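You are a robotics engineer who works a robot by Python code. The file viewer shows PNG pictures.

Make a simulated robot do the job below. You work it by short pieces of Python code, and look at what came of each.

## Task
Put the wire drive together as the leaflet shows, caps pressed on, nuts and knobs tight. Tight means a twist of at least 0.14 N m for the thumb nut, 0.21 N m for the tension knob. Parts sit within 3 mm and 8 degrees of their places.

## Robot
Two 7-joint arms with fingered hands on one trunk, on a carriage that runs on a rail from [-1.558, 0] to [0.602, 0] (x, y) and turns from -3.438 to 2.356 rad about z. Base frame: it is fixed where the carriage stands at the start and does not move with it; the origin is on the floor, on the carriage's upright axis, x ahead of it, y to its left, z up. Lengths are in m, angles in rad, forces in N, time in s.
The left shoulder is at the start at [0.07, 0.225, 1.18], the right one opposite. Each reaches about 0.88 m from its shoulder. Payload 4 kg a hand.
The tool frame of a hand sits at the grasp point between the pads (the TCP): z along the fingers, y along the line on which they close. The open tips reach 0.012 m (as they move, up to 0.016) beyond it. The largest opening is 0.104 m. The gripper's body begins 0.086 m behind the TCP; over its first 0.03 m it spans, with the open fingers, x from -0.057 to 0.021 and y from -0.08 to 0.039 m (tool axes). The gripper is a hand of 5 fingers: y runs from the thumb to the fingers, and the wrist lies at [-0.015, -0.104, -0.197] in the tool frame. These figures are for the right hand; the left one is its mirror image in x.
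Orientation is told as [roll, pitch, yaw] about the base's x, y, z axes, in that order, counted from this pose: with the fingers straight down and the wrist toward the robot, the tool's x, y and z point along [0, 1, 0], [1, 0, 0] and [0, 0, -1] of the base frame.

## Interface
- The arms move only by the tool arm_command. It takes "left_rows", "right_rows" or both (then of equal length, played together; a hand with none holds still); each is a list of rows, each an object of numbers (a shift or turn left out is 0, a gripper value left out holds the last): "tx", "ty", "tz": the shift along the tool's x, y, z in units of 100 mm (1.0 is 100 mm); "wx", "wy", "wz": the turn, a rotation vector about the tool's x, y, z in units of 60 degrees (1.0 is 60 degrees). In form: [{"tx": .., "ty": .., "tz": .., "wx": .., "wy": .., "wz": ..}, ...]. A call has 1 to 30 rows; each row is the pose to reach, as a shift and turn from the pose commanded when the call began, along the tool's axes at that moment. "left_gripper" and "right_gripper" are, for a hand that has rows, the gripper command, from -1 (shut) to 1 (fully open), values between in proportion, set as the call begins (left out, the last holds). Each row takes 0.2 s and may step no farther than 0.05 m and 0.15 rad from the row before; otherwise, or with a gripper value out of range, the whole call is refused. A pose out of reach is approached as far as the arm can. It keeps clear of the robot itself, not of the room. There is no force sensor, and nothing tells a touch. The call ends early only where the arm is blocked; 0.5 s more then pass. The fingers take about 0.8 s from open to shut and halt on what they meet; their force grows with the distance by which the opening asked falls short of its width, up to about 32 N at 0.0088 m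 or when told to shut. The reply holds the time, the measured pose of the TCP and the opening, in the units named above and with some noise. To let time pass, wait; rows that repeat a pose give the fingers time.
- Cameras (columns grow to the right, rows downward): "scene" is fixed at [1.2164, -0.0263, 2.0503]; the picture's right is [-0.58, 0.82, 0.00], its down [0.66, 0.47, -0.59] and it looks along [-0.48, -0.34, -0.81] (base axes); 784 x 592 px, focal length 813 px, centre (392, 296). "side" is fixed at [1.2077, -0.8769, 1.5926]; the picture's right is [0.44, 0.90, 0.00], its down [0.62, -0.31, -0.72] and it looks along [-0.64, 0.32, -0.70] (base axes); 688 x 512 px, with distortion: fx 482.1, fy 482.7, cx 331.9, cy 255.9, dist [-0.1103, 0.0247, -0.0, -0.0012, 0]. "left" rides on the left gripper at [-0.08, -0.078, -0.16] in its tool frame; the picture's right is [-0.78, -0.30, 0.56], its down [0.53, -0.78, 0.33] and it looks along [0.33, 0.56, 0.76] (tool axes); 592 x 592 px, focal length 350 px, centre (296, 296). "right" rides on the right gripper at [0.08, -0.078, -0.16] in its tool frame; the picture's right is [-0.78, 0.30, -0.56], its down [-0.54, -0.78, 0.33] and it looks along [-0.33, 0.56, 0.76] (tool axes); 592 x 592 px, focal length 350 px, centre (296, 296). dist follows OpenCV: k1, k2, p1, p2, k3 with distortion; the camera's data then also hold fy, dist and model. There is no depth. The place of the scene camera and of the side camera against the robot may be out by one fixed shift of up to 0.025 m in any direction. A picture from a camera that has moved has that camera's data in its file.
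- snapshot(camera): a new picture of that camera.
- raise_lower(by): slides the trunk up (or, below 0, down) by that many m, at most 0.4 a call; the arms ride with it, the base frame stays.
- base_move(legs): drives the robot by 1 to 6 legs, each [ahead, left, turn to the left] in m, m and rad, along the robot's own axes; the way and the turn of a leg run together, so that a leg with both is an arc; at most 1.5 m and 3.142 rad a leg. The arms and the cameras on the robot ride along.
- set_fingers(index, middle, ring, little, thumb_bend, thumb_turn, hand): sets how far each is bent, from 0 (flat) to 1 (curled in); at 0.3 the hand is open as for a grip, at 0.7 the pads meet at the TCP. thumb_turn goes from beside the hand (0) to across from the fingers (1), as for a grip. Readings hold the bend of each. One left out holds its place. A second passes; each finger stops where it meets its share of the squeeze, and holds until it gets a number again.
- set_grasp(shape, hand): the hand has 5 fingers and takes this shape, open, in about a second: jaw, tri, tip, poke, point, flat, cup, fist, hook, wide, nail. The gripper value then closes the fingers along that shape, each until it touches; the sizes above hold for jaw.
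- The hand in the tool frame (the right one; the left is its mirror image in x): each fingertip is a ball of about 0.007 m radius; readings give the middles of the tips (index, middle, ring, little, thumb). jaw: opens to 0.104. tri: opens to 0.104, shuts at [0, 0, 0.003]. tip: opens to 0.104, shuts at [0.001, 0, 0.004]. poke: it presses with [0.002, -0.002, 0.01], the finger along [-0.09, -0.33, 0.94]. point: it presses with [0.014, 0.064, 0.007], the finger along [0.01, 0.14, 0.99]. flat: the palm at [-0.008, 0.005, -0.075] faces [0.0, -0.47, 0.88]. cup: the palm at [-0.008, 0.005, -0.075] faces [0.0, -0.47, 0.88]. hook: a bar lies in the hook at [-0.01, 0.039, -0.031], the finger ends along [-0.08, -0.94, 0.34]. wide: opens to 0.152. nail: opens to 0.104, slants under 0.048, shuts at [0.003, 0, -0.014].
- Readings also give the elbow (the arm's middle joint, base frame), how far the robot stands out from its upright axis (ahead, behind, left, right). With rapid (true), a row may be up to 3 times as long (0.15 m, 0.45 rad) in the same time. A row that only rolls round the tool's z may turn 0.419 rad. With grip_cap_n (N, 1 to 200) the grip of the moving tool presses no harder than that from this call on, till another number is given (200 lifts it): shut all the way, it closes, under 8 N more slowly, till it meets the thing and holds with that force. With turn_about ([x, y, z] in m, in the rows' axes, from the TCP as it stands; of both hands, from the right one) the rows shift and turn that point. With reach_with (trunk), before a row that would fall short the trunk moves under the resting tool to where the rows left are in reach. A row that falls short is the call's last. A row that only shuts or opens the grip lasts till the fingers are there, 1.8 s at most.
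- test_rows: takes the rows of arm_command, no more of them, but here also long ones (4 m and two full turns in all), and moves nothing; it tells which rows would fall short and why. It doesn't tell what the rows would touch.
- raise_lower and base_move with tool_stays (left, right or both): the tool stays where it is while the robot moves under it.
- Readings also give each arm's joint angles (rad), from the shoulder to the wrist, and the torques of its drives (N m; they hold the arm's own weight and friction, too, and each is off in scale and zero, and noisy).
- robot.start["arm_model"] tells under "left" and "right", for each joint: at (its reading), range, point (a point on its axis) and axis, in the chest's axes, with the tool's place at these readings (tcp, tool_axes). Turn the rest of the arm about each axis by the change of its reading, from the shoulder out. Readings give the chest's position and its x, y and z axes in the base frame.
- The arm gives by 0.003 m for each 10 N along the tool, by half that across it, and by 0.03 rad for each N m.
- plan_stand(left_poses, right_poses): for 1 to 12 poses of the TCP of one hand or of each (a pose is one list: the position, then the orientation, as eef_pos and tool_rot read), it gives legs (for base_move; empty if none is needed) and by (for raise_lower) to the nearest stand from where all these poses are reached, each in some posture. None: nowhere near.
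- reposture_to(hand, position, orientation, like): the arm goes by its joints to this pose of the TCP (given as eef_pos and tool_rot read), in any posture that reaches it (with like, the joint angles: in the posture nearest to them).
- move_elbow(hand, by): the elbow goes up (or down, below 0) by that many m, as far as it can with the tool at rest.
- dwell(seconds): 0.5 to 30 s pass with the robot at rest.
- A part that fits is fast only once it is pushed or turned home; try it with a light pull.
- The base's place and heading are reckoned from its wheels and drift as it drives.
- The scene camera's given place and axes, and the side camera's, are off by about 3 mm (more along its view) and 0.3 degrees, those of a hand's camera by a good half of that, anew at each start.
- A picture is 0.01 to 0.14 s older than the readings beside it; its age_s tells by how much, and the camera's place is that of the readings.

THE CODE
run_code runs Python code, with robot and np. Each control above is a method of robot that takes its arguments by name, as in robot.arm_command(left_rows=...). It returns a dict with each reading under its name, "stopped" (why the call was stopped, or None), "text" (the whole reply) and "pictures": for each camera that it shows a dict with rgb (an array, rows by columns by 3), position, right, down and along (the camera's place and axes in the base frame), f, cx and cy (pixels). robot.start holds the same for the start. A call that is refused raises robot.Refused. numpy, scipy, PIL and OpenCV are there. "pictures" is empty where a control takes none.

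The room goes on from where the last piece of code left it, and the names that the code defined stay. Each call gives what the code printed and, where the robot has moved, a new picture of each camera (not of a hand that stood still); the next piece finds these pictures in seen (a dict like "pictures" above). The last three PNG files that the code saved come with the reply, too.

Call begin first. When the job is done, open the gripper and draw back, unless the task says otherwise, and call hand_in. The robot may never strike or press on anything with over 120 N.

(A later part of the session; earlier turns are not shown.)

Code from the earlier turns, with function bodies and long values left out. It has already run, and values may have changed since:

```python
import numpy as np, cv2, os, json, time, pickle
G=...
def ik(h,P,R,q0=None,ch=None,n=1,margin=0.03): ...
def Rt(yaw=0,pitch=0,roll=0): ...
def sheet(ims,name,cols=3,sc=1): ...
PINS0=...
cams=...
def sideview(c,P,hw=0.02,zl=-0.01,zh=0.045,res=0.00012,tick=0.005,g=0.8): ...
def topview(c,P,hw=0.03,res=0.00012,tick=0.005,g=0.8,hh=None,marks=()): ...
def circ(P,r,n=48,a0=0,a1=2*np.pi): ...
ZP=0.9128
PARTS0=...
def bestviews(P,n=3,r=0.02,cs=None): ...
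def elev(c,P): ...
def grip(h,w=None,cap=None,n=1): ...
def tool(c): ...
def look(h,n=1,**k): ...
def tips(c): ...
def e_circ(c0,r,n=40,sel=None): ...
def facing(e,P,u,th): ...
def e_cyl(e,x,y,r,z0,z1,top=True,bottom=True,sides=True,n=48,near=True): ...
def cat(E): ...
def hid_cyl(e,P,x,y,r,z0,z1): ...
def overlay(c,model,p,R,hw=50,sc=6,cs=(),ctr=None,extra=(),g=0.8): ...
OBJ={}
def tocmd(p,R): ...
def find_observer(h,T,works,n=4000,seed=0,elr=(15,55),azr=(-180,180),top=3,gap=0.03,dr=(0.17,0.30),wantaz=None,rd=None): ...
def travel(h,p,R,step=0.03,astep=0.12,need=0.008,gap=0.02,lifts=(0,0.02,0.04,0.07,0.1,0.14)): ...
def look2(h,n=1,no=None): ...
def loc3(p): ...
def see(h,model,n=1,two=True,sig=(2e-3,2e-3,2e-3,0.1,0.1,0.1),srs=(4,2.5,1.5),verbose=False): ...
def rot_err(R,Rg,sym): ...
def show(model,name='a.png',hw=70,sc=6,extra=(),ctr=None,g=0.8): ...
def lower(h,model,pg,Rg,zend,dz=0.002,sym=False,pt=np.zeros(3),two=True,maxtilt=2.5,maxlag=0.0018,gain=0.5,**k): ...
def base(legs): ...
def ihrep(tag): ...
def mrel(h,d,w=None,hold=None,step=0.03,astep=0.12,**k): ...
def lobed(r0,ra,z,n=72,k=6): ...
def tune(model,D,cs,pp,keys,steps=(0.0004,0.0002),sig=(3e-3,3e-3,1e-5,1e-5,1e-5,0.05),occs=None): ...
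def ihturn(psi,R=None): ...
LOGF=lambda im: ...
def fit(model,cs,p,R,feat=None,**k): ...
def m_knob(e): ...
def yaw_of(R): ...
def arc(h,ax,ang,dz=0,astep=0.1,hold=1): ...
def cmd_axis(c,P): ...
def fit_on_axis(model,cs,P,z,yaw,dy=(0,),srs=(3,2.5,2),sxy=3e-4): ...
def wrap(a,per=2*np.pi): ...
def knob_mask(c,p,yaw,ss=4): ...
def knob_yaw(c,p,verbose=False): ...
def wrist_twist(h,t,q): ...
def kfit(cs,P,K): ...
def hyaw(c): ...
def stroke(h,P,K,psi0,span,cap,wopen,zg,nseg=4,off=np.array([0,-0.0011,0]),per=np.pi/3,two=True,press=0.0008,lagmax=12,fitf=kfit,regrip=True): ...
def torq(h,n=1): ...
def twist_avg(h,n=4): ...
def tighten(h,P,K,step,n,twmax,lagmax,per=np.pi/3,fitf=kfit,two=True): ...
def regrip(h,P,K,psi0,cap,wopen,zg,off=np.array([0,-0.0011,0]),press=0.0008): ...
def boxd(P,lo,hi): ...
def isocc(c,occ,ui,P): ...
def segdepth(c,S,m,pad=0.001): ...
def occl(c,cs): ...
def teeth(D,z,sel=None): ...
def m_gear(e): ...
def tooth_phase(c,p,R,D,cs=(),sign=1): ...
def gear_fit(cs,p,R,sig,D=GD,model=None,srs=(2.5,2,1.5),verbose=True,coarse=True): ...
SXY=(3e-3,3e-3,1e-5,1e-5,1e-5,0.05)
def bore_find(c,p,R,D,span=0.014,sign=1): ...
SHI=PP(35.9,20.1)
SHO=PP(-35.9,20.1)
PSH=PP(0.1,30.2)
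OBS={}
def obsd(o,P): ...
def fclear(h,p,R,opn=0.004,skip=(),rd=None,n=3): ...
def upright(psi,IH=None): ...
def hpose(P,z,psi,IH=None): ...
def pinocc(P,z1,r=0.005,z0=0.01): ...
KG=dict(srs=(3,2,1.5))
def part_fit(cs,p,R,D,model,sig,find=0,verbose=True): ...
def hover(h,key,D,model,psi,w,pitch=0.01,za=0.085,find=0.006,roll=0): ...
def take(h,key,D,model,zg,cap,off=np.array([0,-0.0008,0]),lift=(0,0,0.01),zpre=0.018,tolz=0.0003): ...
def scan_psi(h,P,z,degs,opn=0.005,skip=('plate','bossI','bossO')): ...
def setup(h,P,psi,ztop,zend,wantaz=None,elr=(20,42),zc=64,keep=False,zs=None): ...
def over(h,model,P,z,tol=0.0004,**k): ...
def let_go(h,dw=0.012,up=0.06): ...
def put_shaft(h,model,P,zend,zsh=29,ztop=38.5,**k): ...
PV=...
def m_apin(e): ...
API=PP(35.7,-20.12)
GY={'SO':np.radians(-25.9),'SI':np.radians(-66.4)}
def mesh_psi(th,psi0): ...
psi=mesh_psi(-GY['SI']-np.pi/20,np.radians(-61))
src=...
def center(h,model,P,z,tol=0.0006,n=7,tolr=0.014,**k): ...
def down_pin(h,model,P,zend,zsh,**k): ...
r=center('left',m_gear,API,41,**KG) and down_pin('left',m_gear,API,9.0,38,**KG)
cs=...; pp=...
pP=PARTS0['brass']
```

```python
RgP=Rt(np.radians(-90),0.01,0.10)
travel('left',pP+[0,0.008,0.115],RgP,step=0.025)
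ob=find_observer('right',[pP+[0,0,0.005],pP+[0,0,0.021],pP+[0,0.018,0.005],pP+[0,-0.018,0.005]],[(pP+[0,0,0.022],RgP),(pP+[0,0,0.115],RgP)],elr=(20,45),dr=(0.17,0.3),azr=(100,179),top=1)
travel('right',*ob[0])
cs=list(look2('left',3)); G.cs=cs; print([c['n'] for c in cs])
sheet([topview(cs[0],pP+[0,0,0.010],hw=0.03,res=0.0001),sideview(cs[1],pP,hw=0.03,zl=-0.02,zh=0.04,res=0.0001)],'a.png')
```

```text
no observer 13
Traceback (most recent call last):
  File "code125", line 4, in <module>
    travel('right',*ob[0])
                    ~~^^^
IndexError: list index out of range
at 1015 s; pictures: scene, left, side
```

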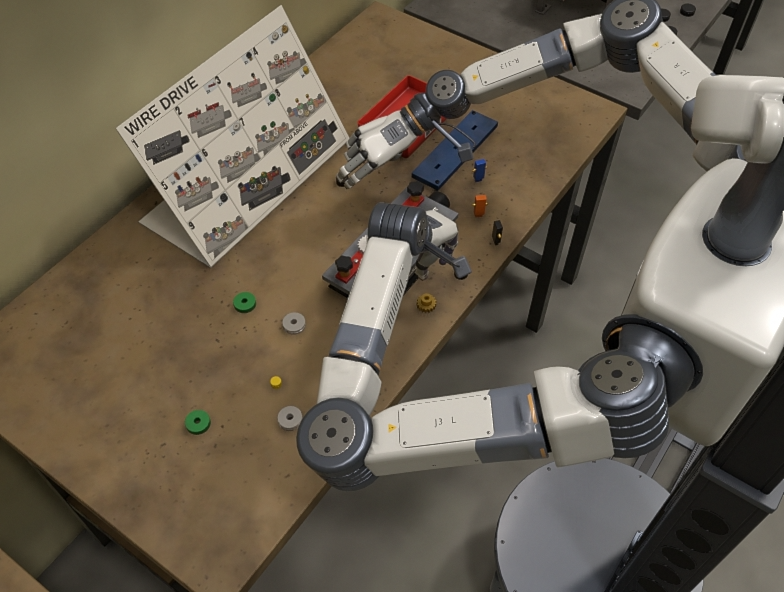

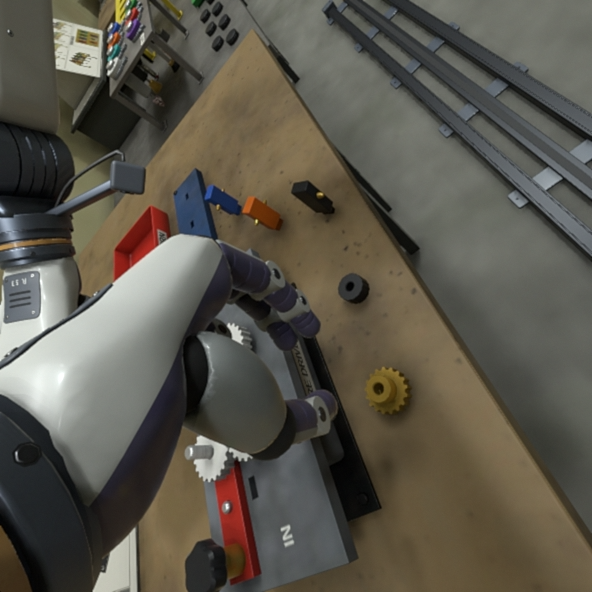

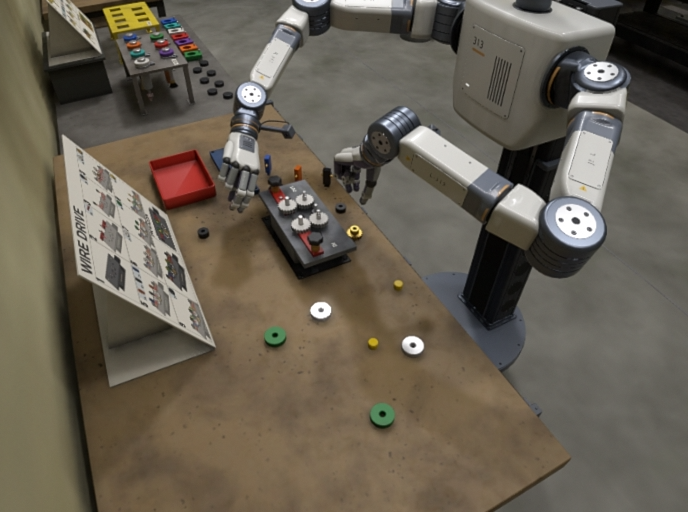

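```python
c=look('left',3); print(c['n'])
bv=bestviews(pP+[0,0,0.01],n=3); print([(b['cam'],round(elev(b,pP))) for b in bv])
VP=[c,PV[2]]+list(bv)
sheet([topview(v,pP+[0,0,0.010],hw=0.025,res=0.0001) for v in VP[:3]]+[sideview(v,pP,hw=0.025,zl=-0.015,zh=0.035,res=0.0001) for v in (VP[0],VP[3],VP[4])],'a.png')
```

```text
63
Traceback (most recent call last):
  File "code126", line 2, in <module>
    bv=bestviews(pP+[0,0,0.01],n=3); print([(b['cam'],round(elev(b,pP))) for b in bv])
                                             ~^^^^^^^
TypeError: 'int' object is not subscriptable
at 1015 s; pictures: none, as the robot has not moved
```

```python
bv=[cams[i] for i in bestviews(pP+[0,0,0.01],n=3)]; print([(b['cam'],round(elev(b,pP))) for b in bv])
VP=[c,PV[2]]+list(bv)
sheet([topview(v,pP+[0,0,0.010],hw=0.025,res=0.0001) for v in VP[:3]]+[sideview(v,pP,hw=0.025,zl=-0.015,zh=0.035,res=0.0001) for v in (VP[0],VP[3],VP[4])],'a.png')
```

```text
[('right', 1), ('right', 1), ('left', 1)]
at 1015 s; pictures: a.png
```

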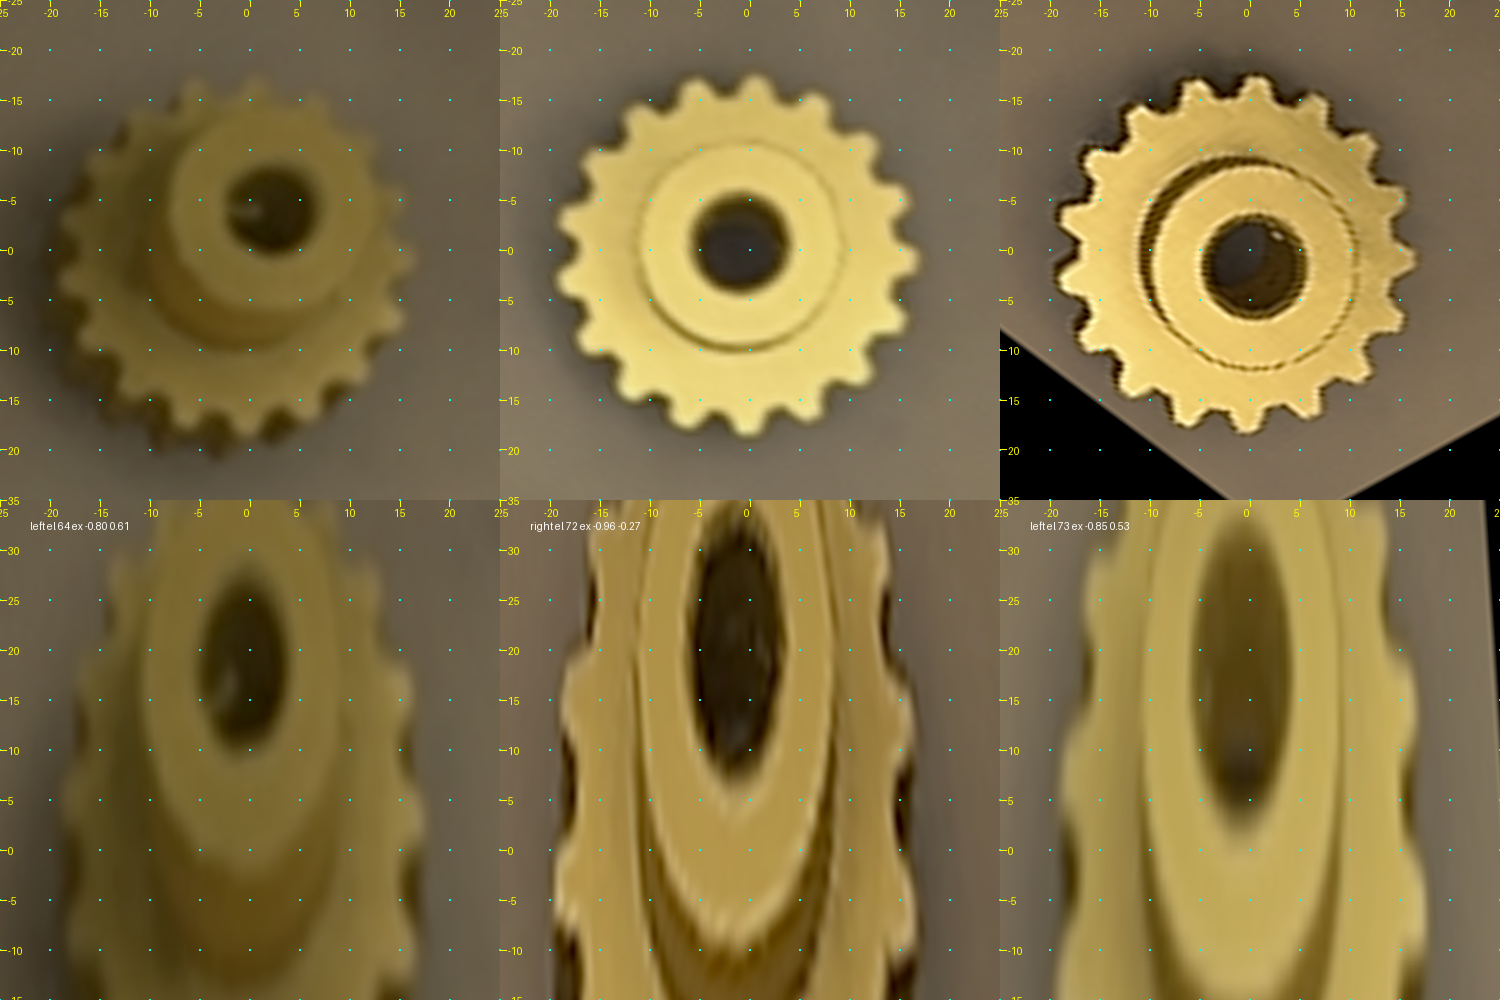

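```python
src='''
PD=dict(rt=0.018,rr=0.0158,h=0.010,rb=0.0047,n=17,wt=0.001,wr=0.0018,hb=0.020,rh=0.0098,w=[1,0,-1])
def m_pinion(e):
    P,T,U=teeth(PD,PD['h']); k=~hid_cyl(e,P,0,0,PD['rh']+0.001,PD['h'],PD['hb'])
    return cat([(P[k],T[k]),e_circ((0,0,PD['hb']),PD['rb'],28),e_circ((0,0,PD['hb']),PD['rh'],40,lambda P,u:facing(e,P,u,0.1))])
'''
open('lib31.py','w').write(src); exec(src)
VV=[VP[1],VP[0],VP[2],VP[3]]
p1,sc=bore_find(VV[0],pP,np.eye(3),PD,span=0.005); print(p1,sc)
pp=gear_fit(VV,p1,np.eye(3),SXY,D=PD,model=m_pinion)
tune(m_pinion,PD,VV,pp,['rt','rr','rb','hb','rh','wt','wr'],steps=(0.0003,0.00015)) if False else None
w_=PD.pop('w'); tune(m_pinion,PD,VV,pp,['rt','rr','rb','hb','rh','wt','wr'],steps=(0.0003,0.00015)); PD['w']=w_
pp=gear_fit(VV,*pp,SXY,D=PD,model=m_pinion,coarse=False); OBJ['brass']=pp
sheet([overlay(c,m_pinion,*pp,hw=40,sc=6,ctr=pp[0]+[0,0,0.01]) for c in VV],'a.png',cols=2)
```

```text
[ 0.4914 -0.464   0.8507] 1.7037815
fit p [ 0.4911 -0.4642  0.8507] rv deg [ 0.   -0.   -1.61] n/med [(81, 0.27), (96, 0.46), (86, 0.47), (103, 0.45)]
{'rt': 17.85, 'rr': 15.5, 'h': 10.0, 'rb': 4.55, 'n': 17000, 'wt': 1.3, 'wr': 1.8, 'hb': 20.3, 'rh': 9.5} 0.266
fit p [ 0.4913 -0.4641  0.8507] rv deg [ 0.    0.   -1.61] n/med [(80, 0.25), (100, 0.31), (81, 0.28), (107, 0.22)]
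at 1015 s; pictures: a.png
```

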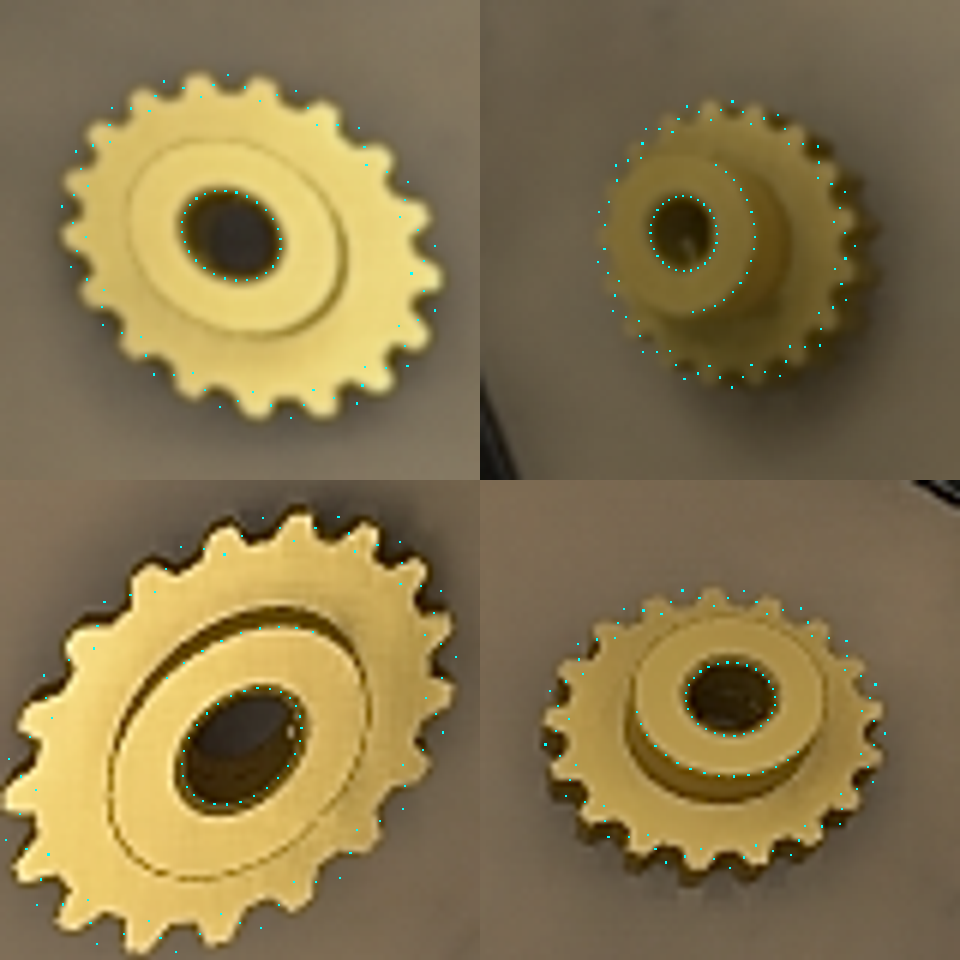

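```python
PD.update(rt=0.018,rr=0.0158,wt=0.001,wr=0.0018,rh=0.0098,w=[0.6,0.6,-0.3])
for v in VV: print(np.degrees(tooth_phase(v,pp[0],np.eye(3),PD)[0]).round(1),round(tooth_phase(v,pp[0],np.eye(3),PD)[1],3))
pp=gear_fit(VV,pp[0],np.eye(3),SXY,D=PD,model=m_pinion,coarse=False)
w_=PD.pop('w'); tune(m_pinion,PD,VV,pp,['rt','rr','rb','hb','rh','wt','wr'],steps=(0.0003,0.00015)); PD['w']=w_
pp=gear_fit(VV,*pp,SXY,D=PD,model=m_pinion,coarse=False); OBJ['brass']=pp
sheet([overlay(c,m_pinion,*pp,hw=40,sc=6,ctr=pp[0]+[0,0,0.01]) for c in VV],'a.png',cols=2)
```

```text
9.0 0.233
8.9 0.081
9.1 0.272
8.8 0.194
fit p [ 0.4913 -0.4641  0.8507] rv deg [ 0.   -0.    8.95] n/med [(96, 0.18), (109, 0.24), (104, 0.23), (111, 0.22)]
{'rt': 17.85, 'rr': 15.8, 'h': 10.0, 'rb': 4.55, 'n': 17000, 'wt': 1.15, 'wr': 1.8, 'hb': 21.8, 'rh': 9.8} 0.163
fit p [ 0.4913 -0.464   0.8507] rv deg [ 0.   -0.    8.94] n/med [(96, 0.16), (105, 0.15), (104, 0.23), (111, 0.11)]
at 1015 s; pictures: a.png
```

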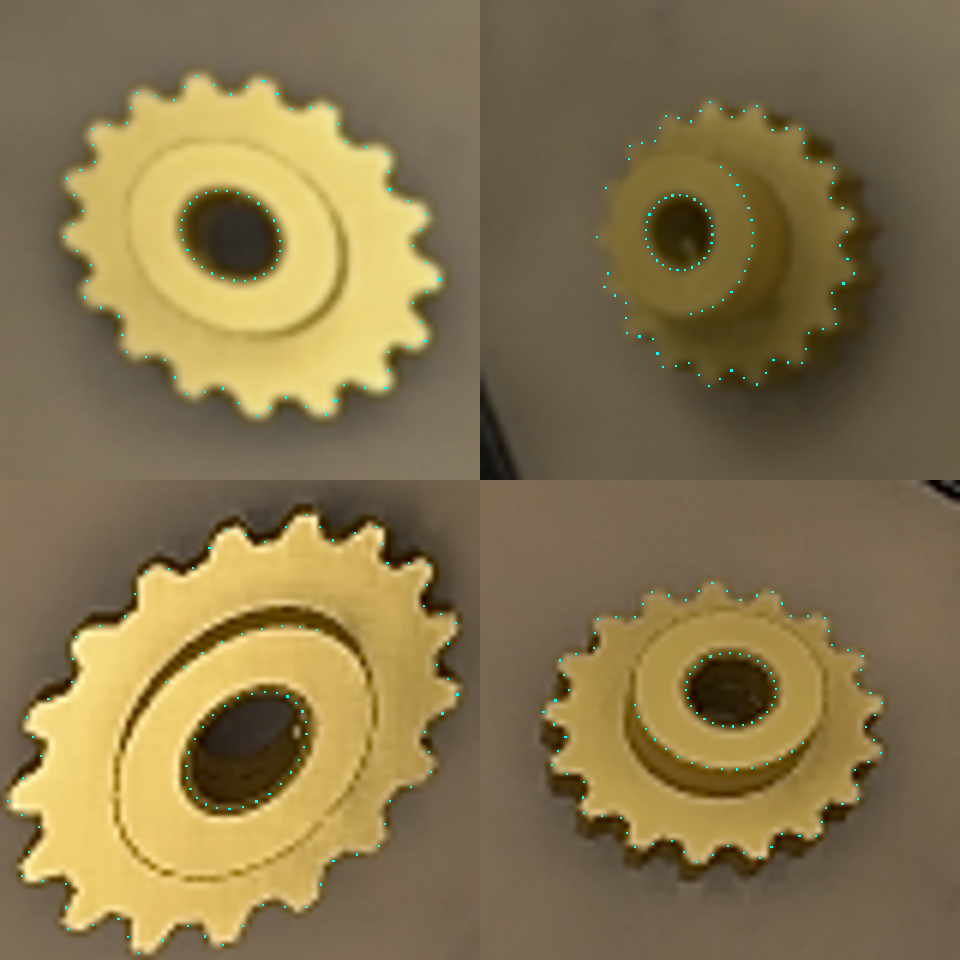

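```python
pP=pp[0]; G.Rg=RgP; G.cs=[VP[0]]
print([fclear('left',pP+[0,0,z],RgP,opn=0,n=1) for z in(0.1,0.08,0.06,0.04,0.023)], G.last['left_gripper_width'])
take('left','brass',PD,m_pinion,0.0228,8,lift=(0,0.001,0.012),tolz=0.0005)
```

```text
[[('plate', 41.6)], [('plate', 30.3)], [('plate', 27.3)], [('plate', 21.1)], [('plate', 8.4)]] 0.0292
servo left it 1 err mm [ 0.35 -0.45  0.54] mrad [ 3.9 -3.1  0.9]
fit p [ 0.4914 -0.464   0.8507] rv deg [ 0.   -0.    9.14] n/med [(84, 0.2)]
servo left it 1 err mm [0.1  0.75 0.22] mrad [ 4.6 -2.7  1. ]
fit p [ 0.492  -0.464   0.8507] rv deg [ 0.   -0.    8.63] n/med [(57, 0.3)]
shut 0.0119 in hand [-1.58 -1.45 23.06] [18.3 19.4 19.8]
fit p [ 0.4919 -0.4651  0.8611] rv deg [-0.97 -0.39  8.16] n/med [(55, 0.4)]
lifted 10.4 0.0119 in hand [-1.21 -1.33 23.77]
at 1024 s; pictures: scene, left, side, a.png
```

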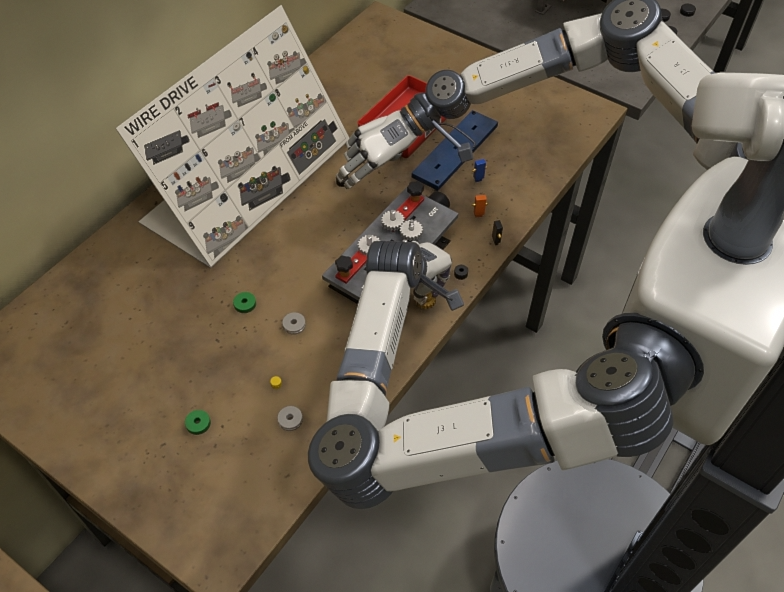

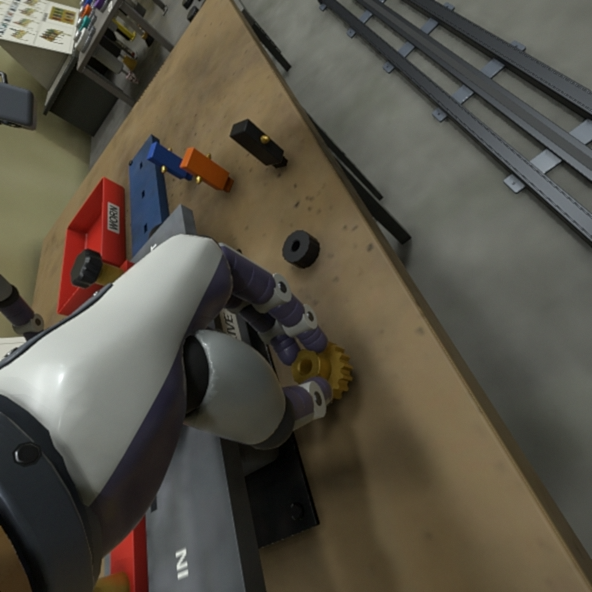

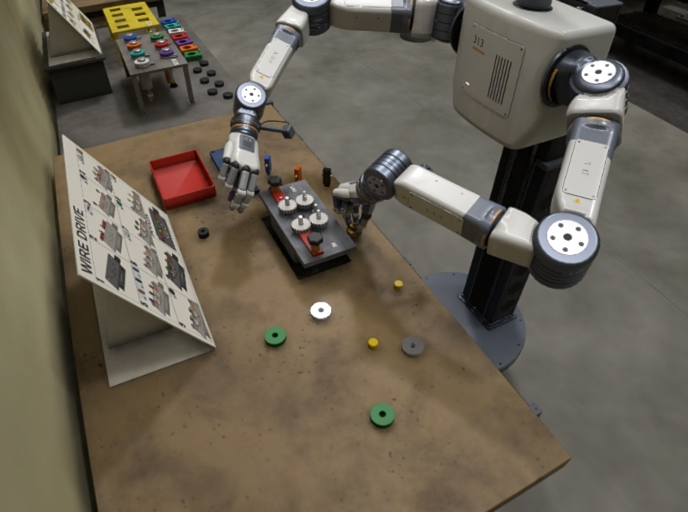

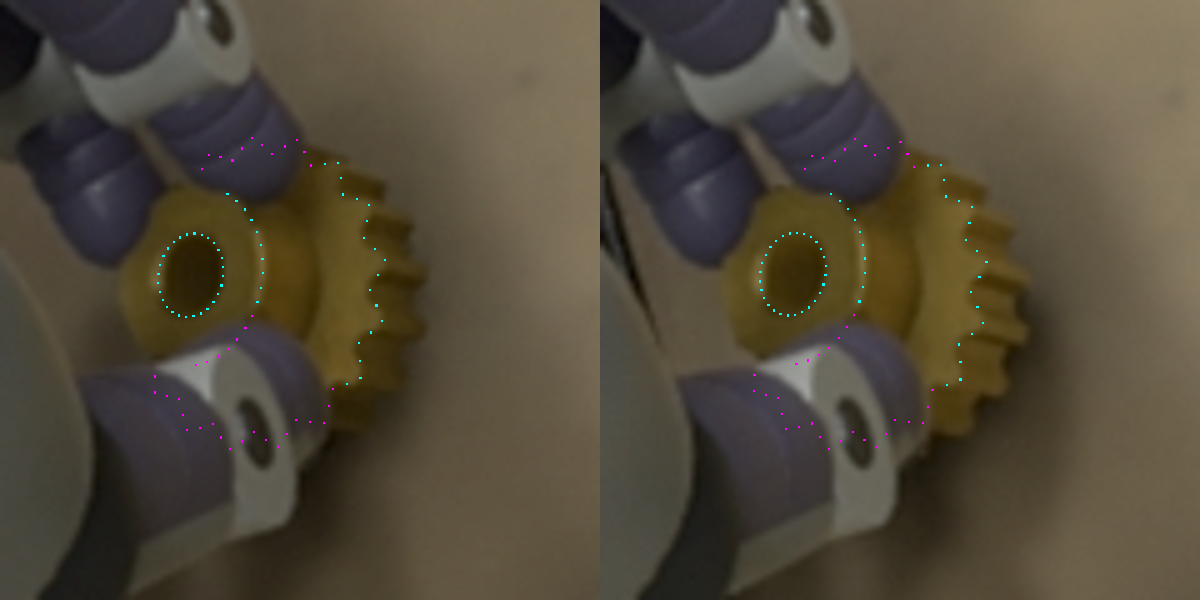

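```python
def m_pinion(e):
    P,T,U=teeth(PD,PD['h']); k=~hid_cyl(e,P,0,0,PD['rh']+0.001,PD['h'],PD['hb']); E=[(P[k],T[k])]
    E+=[e_circ((0,0,PD['hb']),PD['rb'],28),e_circ((0,0,PD['hb']),PD['rh'],48),e_circ((0,0,PD['h']),PD['rh']+0.0002,40,lambda P,u:facing(e,P,u,0.2))]
    return cat(E)
mrel('left',[0,0.004,0.04],step=0.01,hold=0); mrel('left',[0,0,0.085],step=0.02)
see('left',m_pinion,two=False,verbose=True,sig=(1e-3,1e-3,1e-3,0.02,0.02,0.05),**KG); print(G.last['left_gripper_width'])
scan_psi('left',PSH,8.5,(-40,-30,-20,-10,0,10,20),skip=('plate','pboss'))
th=[]
for k,S in(('SO',SHO),('SI',SHI)):
    al=np.arctan2(*(PSH-S)[1::-1]); th.append(al+np.pi+(np.pi-20*(GY[k]-al))/17)
per=2*np.pi/17; d=wrap(th[1]-th[0],per); thm=th[0]+d/2; print('mismatch deg',np.degrees(d))
y=yaw_of(upright(0)@G.IH[1]); psi=wrap(thm-y+0.15,per)-0.15; print(np.degrees(psi))
```

```text
fit p [ 0.4915 -0.461   0.9878] rv deg [-1.02 -0.39  7.6 ] n/med [(84, 0.43)]
0.0119
-40 0.0 [ 1.15  0.45 -1.25  1.85  0.8  -1.28  0.6 ] [('shaftO', -3.4), ('gSO', 3.0), ('pshaft', 3.6)]
-30 0.0 [ 1.14  0.41 -1.26  1.87  0.7  -1.39  0.78] [('shaftO', 1.5), ('gSO', 3.0), ('pshaft', 3.6)]
-20 0.0 [ 1.14  0.37 -1.27  1.86  0.62 -1.51  0.96] [('gSO', 3.1), ('pshaft', 3.6), ('shaftO', 5.7)]
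-10 0.0001 [ 1.18  0.33 -1.32  1.84  0.59 -1.61  1.15] [('pshaft', 3.6), ('gSO', 3.7), ('gSI', 7.0)]
0 0.0 [ 1.21  0.28 -1.36  1.81  0.59 -1.71  1.32] [('pshaft', 3.6), ('gSO', 4.6), ('gSI', 5.6)]
10 0.0 [ 1.25  0.23 -1.4   1.76  0.61 -1.8   1.49] [('pshaft', 3.6), ('gSI', 4.6), ('gSO', 6.0)]
20 0.0001 [ 1.26  0.18 -1.4   1.7   0.62 -1.9   1.63] [('pshaft', 3.6), ('gSI', 3.8), ('gSO', 7.7)]
mismatch deg -10.164068001464868
-16.806255213398128
at 1027 s; pictures: scene, left, side
```

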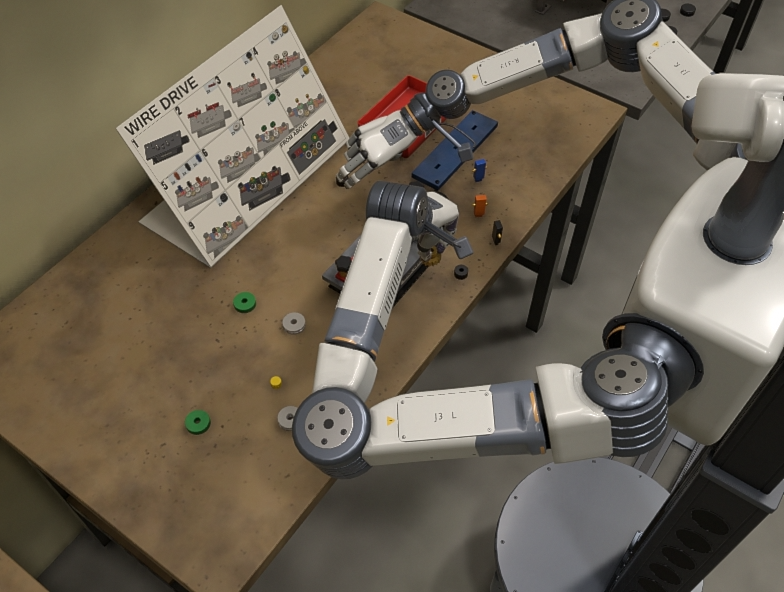

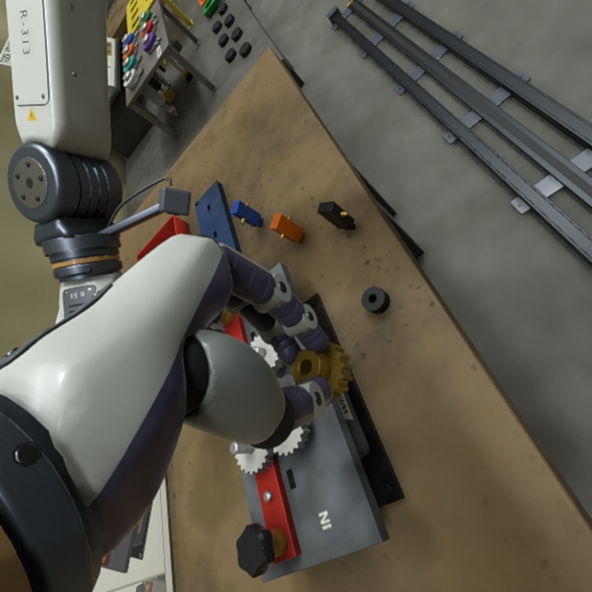

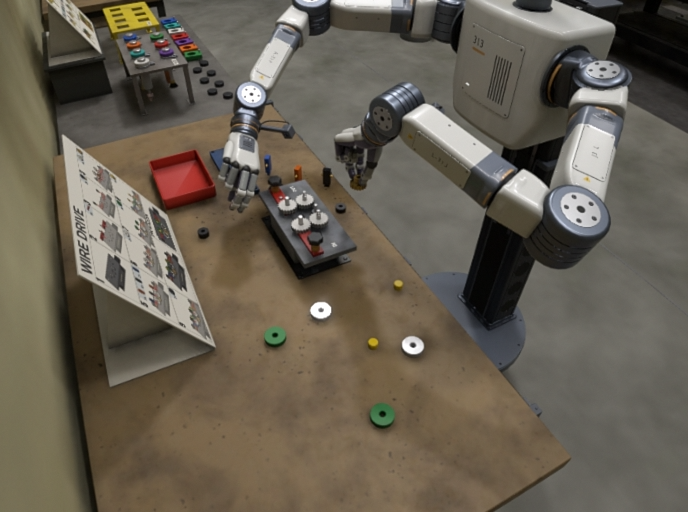

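```python
setup('left',PSH,psi,25.5,8.5,wantaz=172,elr=(24,45),zc=56)
pp=see('left',m_pinion,n=2,srs=(4,2.5,2,1.5),verbose=True); print(G.IH[0]*1000,(((tips(G.cs[0])-pp[0])@pp[1])[[0,1,4]]*1000).round(1),[c['n'] for c in G.cs])
show(m_pinion,hw=90,sc=4,ctr=PSH+[0,0,0.045],extra=[circ(PSH+[0,0,0.0255],0.0032,24),circ(PSH+[0,0,0.0075],0.009,32)])
```

```text
obs score 1.58 dist 0.199 el 33 az 173 ang 42 blk 0.00 [79. 81.] [ 0.3789 -0.678   0.9742] [ 1.7   0.66 -2.06  1.46 -0.32  0.26  1.33]
fit p [ 0.452  -0.5414  0.9706] rv deg [-0.41 -1.72 83.77] n/med [(79, 0.43), (31, 0.22)]
[-1.1838 -2.4204 23.7855] [[-10.6  11.6  19.6]
 [-14.5  -6.5  20.5]
 [ 14.6  -1.9  19.9]] [178, 62]
at 1031 s; pictures: scene, right, left, side, a.png
```

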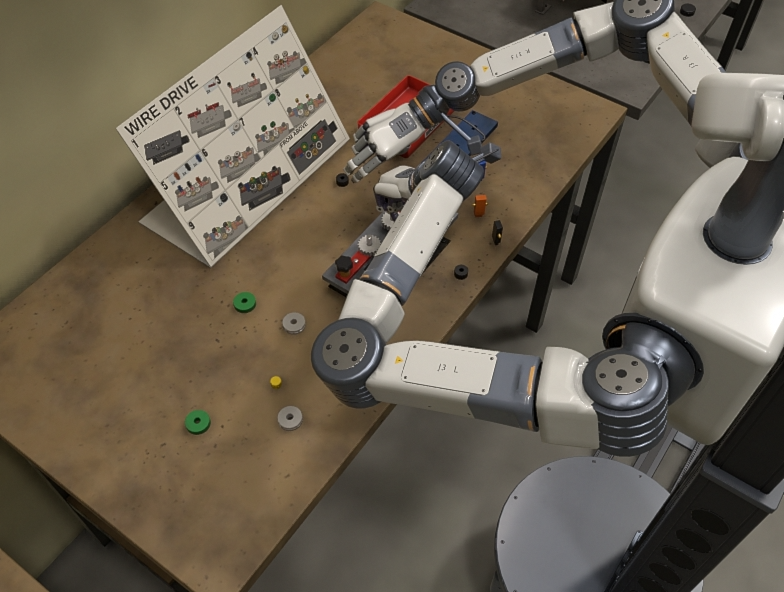

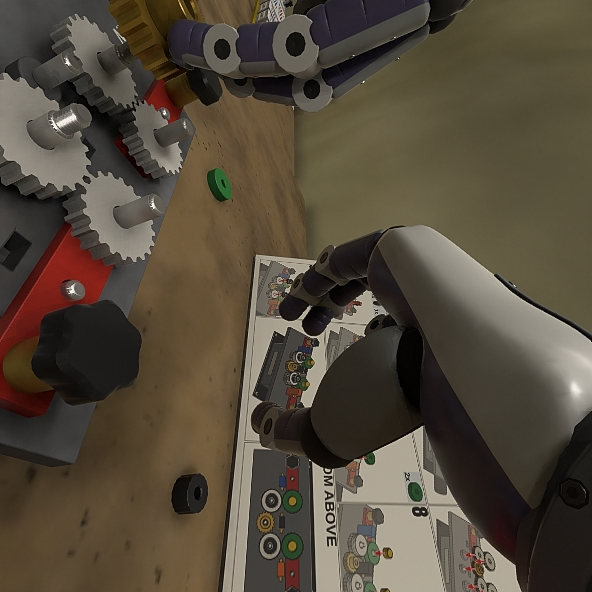

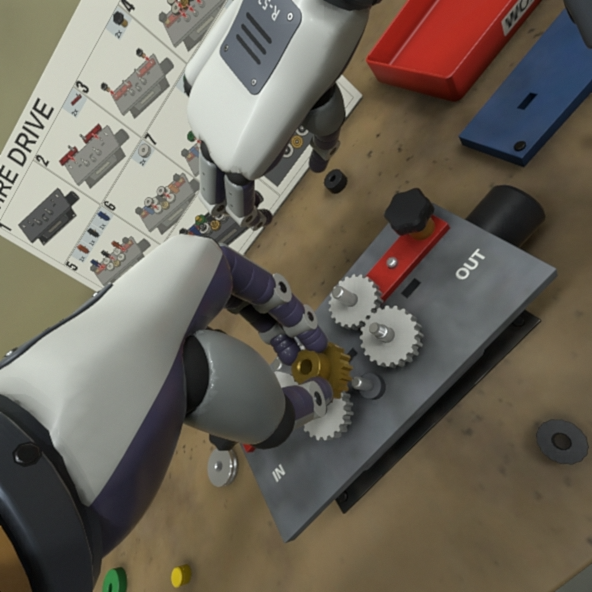

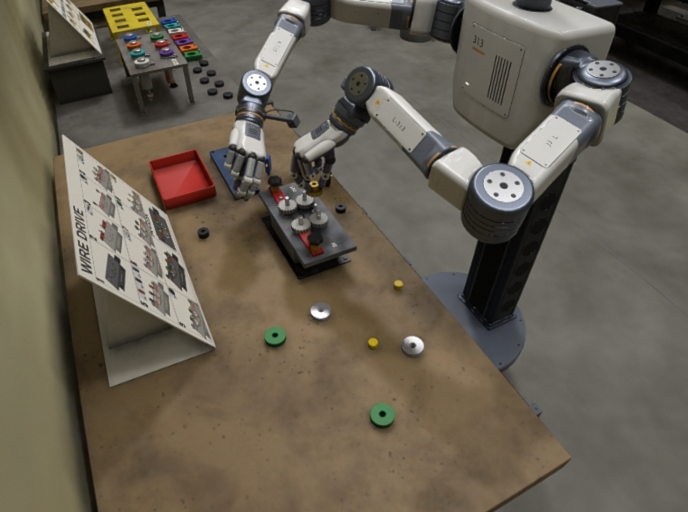

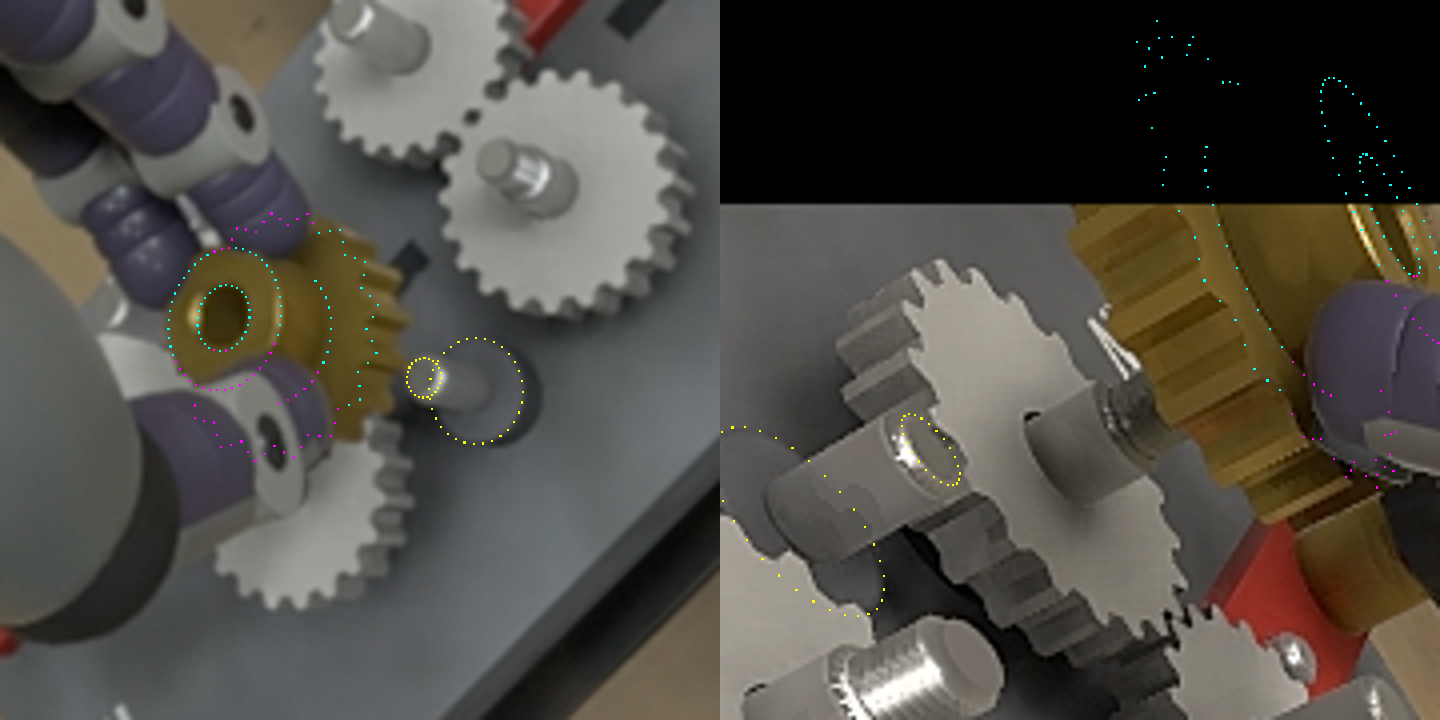

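```python
def m_pinion(e):
    P,T,U=teeth(PD,PD['h']); k=~hid_cyl(e,P,0,0,PD['rh']+0.001,PD['h'],PD['hb']); E=[(P[k],T[k])]
    P,T,U=teeth(PD,0); k=facing(e,P,U,0.3)&(np.arange(len(P))%4!=1)&(np.arange(len(P))%4!=2); E.append((P[k],T[k]))
    E+=[e_circ((0,0,PD['hb']),PD['rb'],28),e_circ((0,0,PD['hb']),PD['rh'],48,lambda P,u:facing(e,P,-u,0.0))]
    E+=e_cyl(e,0,0,0.010,PD['h']+0.001,PD['hb']-0.001,top=False,bottom=False)
    return cat(E)
G.occS=[]
print(center('left',m_pinion,PSH,29.5,**KG)); print(G.IH[0]*1000)
show(m_pinion,hw=70,sc=5,ctr=PSH+[0,0,0.038],extra=[circ(PSH+[0,0,0.0255],0.0032,24)])
```

```text
at [ 0.87 30.13 30.69] err [ 0.77 -0.07  1.19] deg [-0.03  0.95 -0.  ] [(64, 0.49), (54, 0.21)] w 0.0127
  at [-0.   29.8  29.96] err [-0.1  -0.4   0.46] deg [-0.32  0.21 -0.  ] [(65, 0.45), (57, 0.23)] w 0.0127
True
[-1.0403 -1.2419 23.6476]
at 1034 s; pictures: scene, left, side, a.png
```

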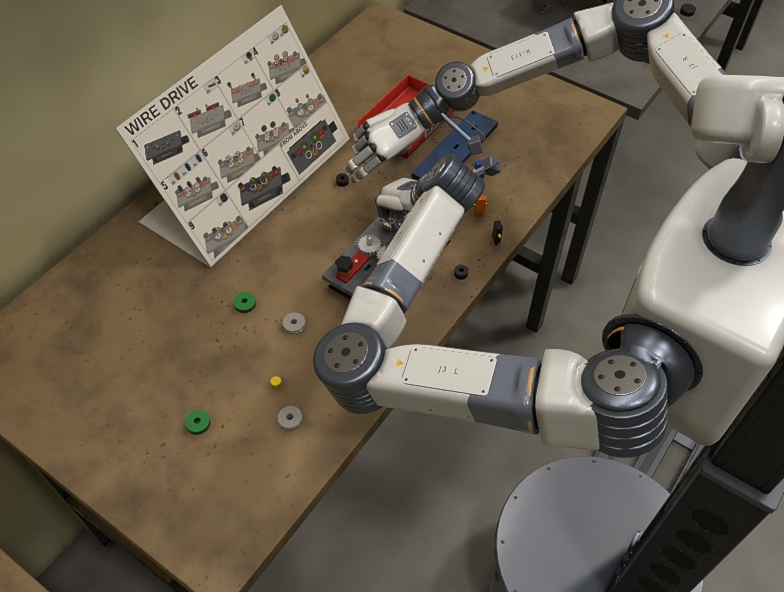

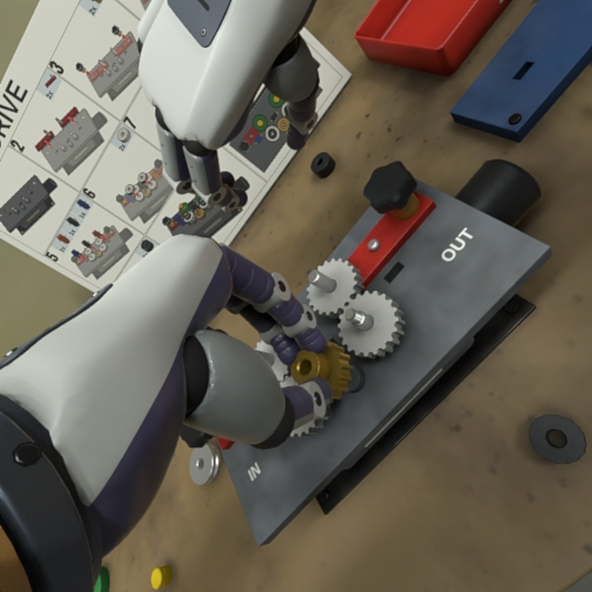

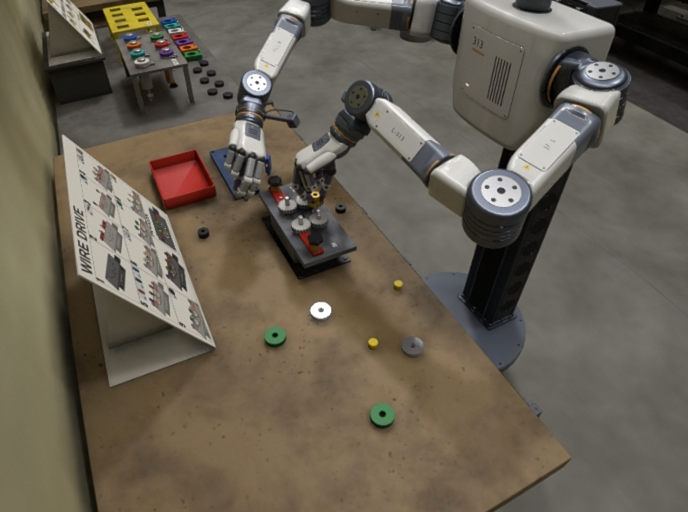

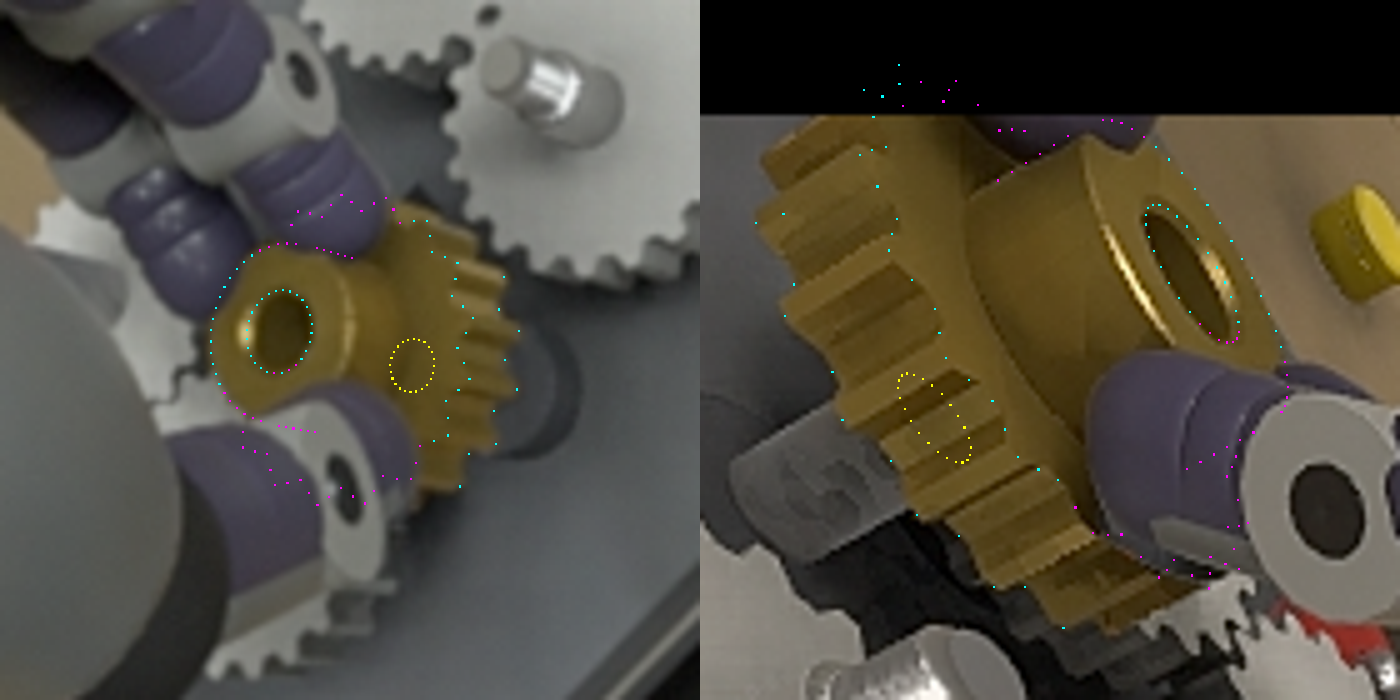

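```python
r=down_pin('left',m_pinion,PSH,8.3,25.5,**KG); print(r)
if r=='down':
    let_go('left',dw=0.010,up=0.055); cs=list(look2('left',2)); G.cs=cs; G.pp=pp=fit(m_pinion,cs,PSH+[0,0,0.0076],G.pp[1],sig=(5e-4,5e-4,2e-3,0.03,0.03,0.2),srs=(3,2,1.5)); print('seated',loc3(pp[0]))
show(m_pinion,hw=80,sc=4,ctr=G.pp[0]+[0,0,0.01])
```

```text
at [-0.48 28.99 27.96] lag 0.00 deg [-0.28  0.65 -0.  ] [(65, 0.37), (57, 0.22)] w 0.0127 F [0.  1.2 1.6]
  at [-0.29 29.48 26.14] lag 0.18 deg [-0.16  0.87 -0.  ] [(62, 0.34), (57, 0.25)] w 0.0127 F [0.2 1.2 0.8]
  at [-0.67 29.74 23.92] lag -0.04 deg [-0.18  0.85 -0.  ] [(60, 0.41), (55, 0.28)] w 0.0127 F [0.2 0.4 1.2]
  at [-0.01 30.08 22.08] lag 0.12 deg [-0.44  1.07 -0.  ] [(61, 0.44), (57, 0.28)] w 0.0127 F [-0.2  0.6  0.7]
  at [-0.1  30.33 20.26] lag -0.24 deg [-0.71  0.14 -0.  ] [(65, 0.44), (58, 0.33)] w 0.0126 F [-0.   0.4  0.5]
  at [-0.6  30.29 16.14] lag -0.12 deg [ 0.42  0.03 -0.  ] [(65, 0.42), (66, 0.33)] w 0.0123 F [0.1 0.2 0.7]
  at [-0.37 30.18 12.58] lag 0.31 deg [ 0.26 -0.   -0.  ] [(65, 0.31), (59, 0.41)] w 0.0123 F [-0.   1.   1.2]
  at [ 0.38 30.24  7.71] lag -0.59 deg [ 0.09  0.05 -0.  ] [(66, 0.42), (57, 0.29)] w 0.0123 F [-0.4 -0.5 -0.8]
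down
fit p [ 0.4523 -0.5402  0.9201] rv deg [ 0.21  0.31 79.4 ] n/med [(127, 0.26), (116, 0.32)]
seated [ 0.35 30.31  7.25]
at 1043 s; pictures: scene, left, side, a.png
```

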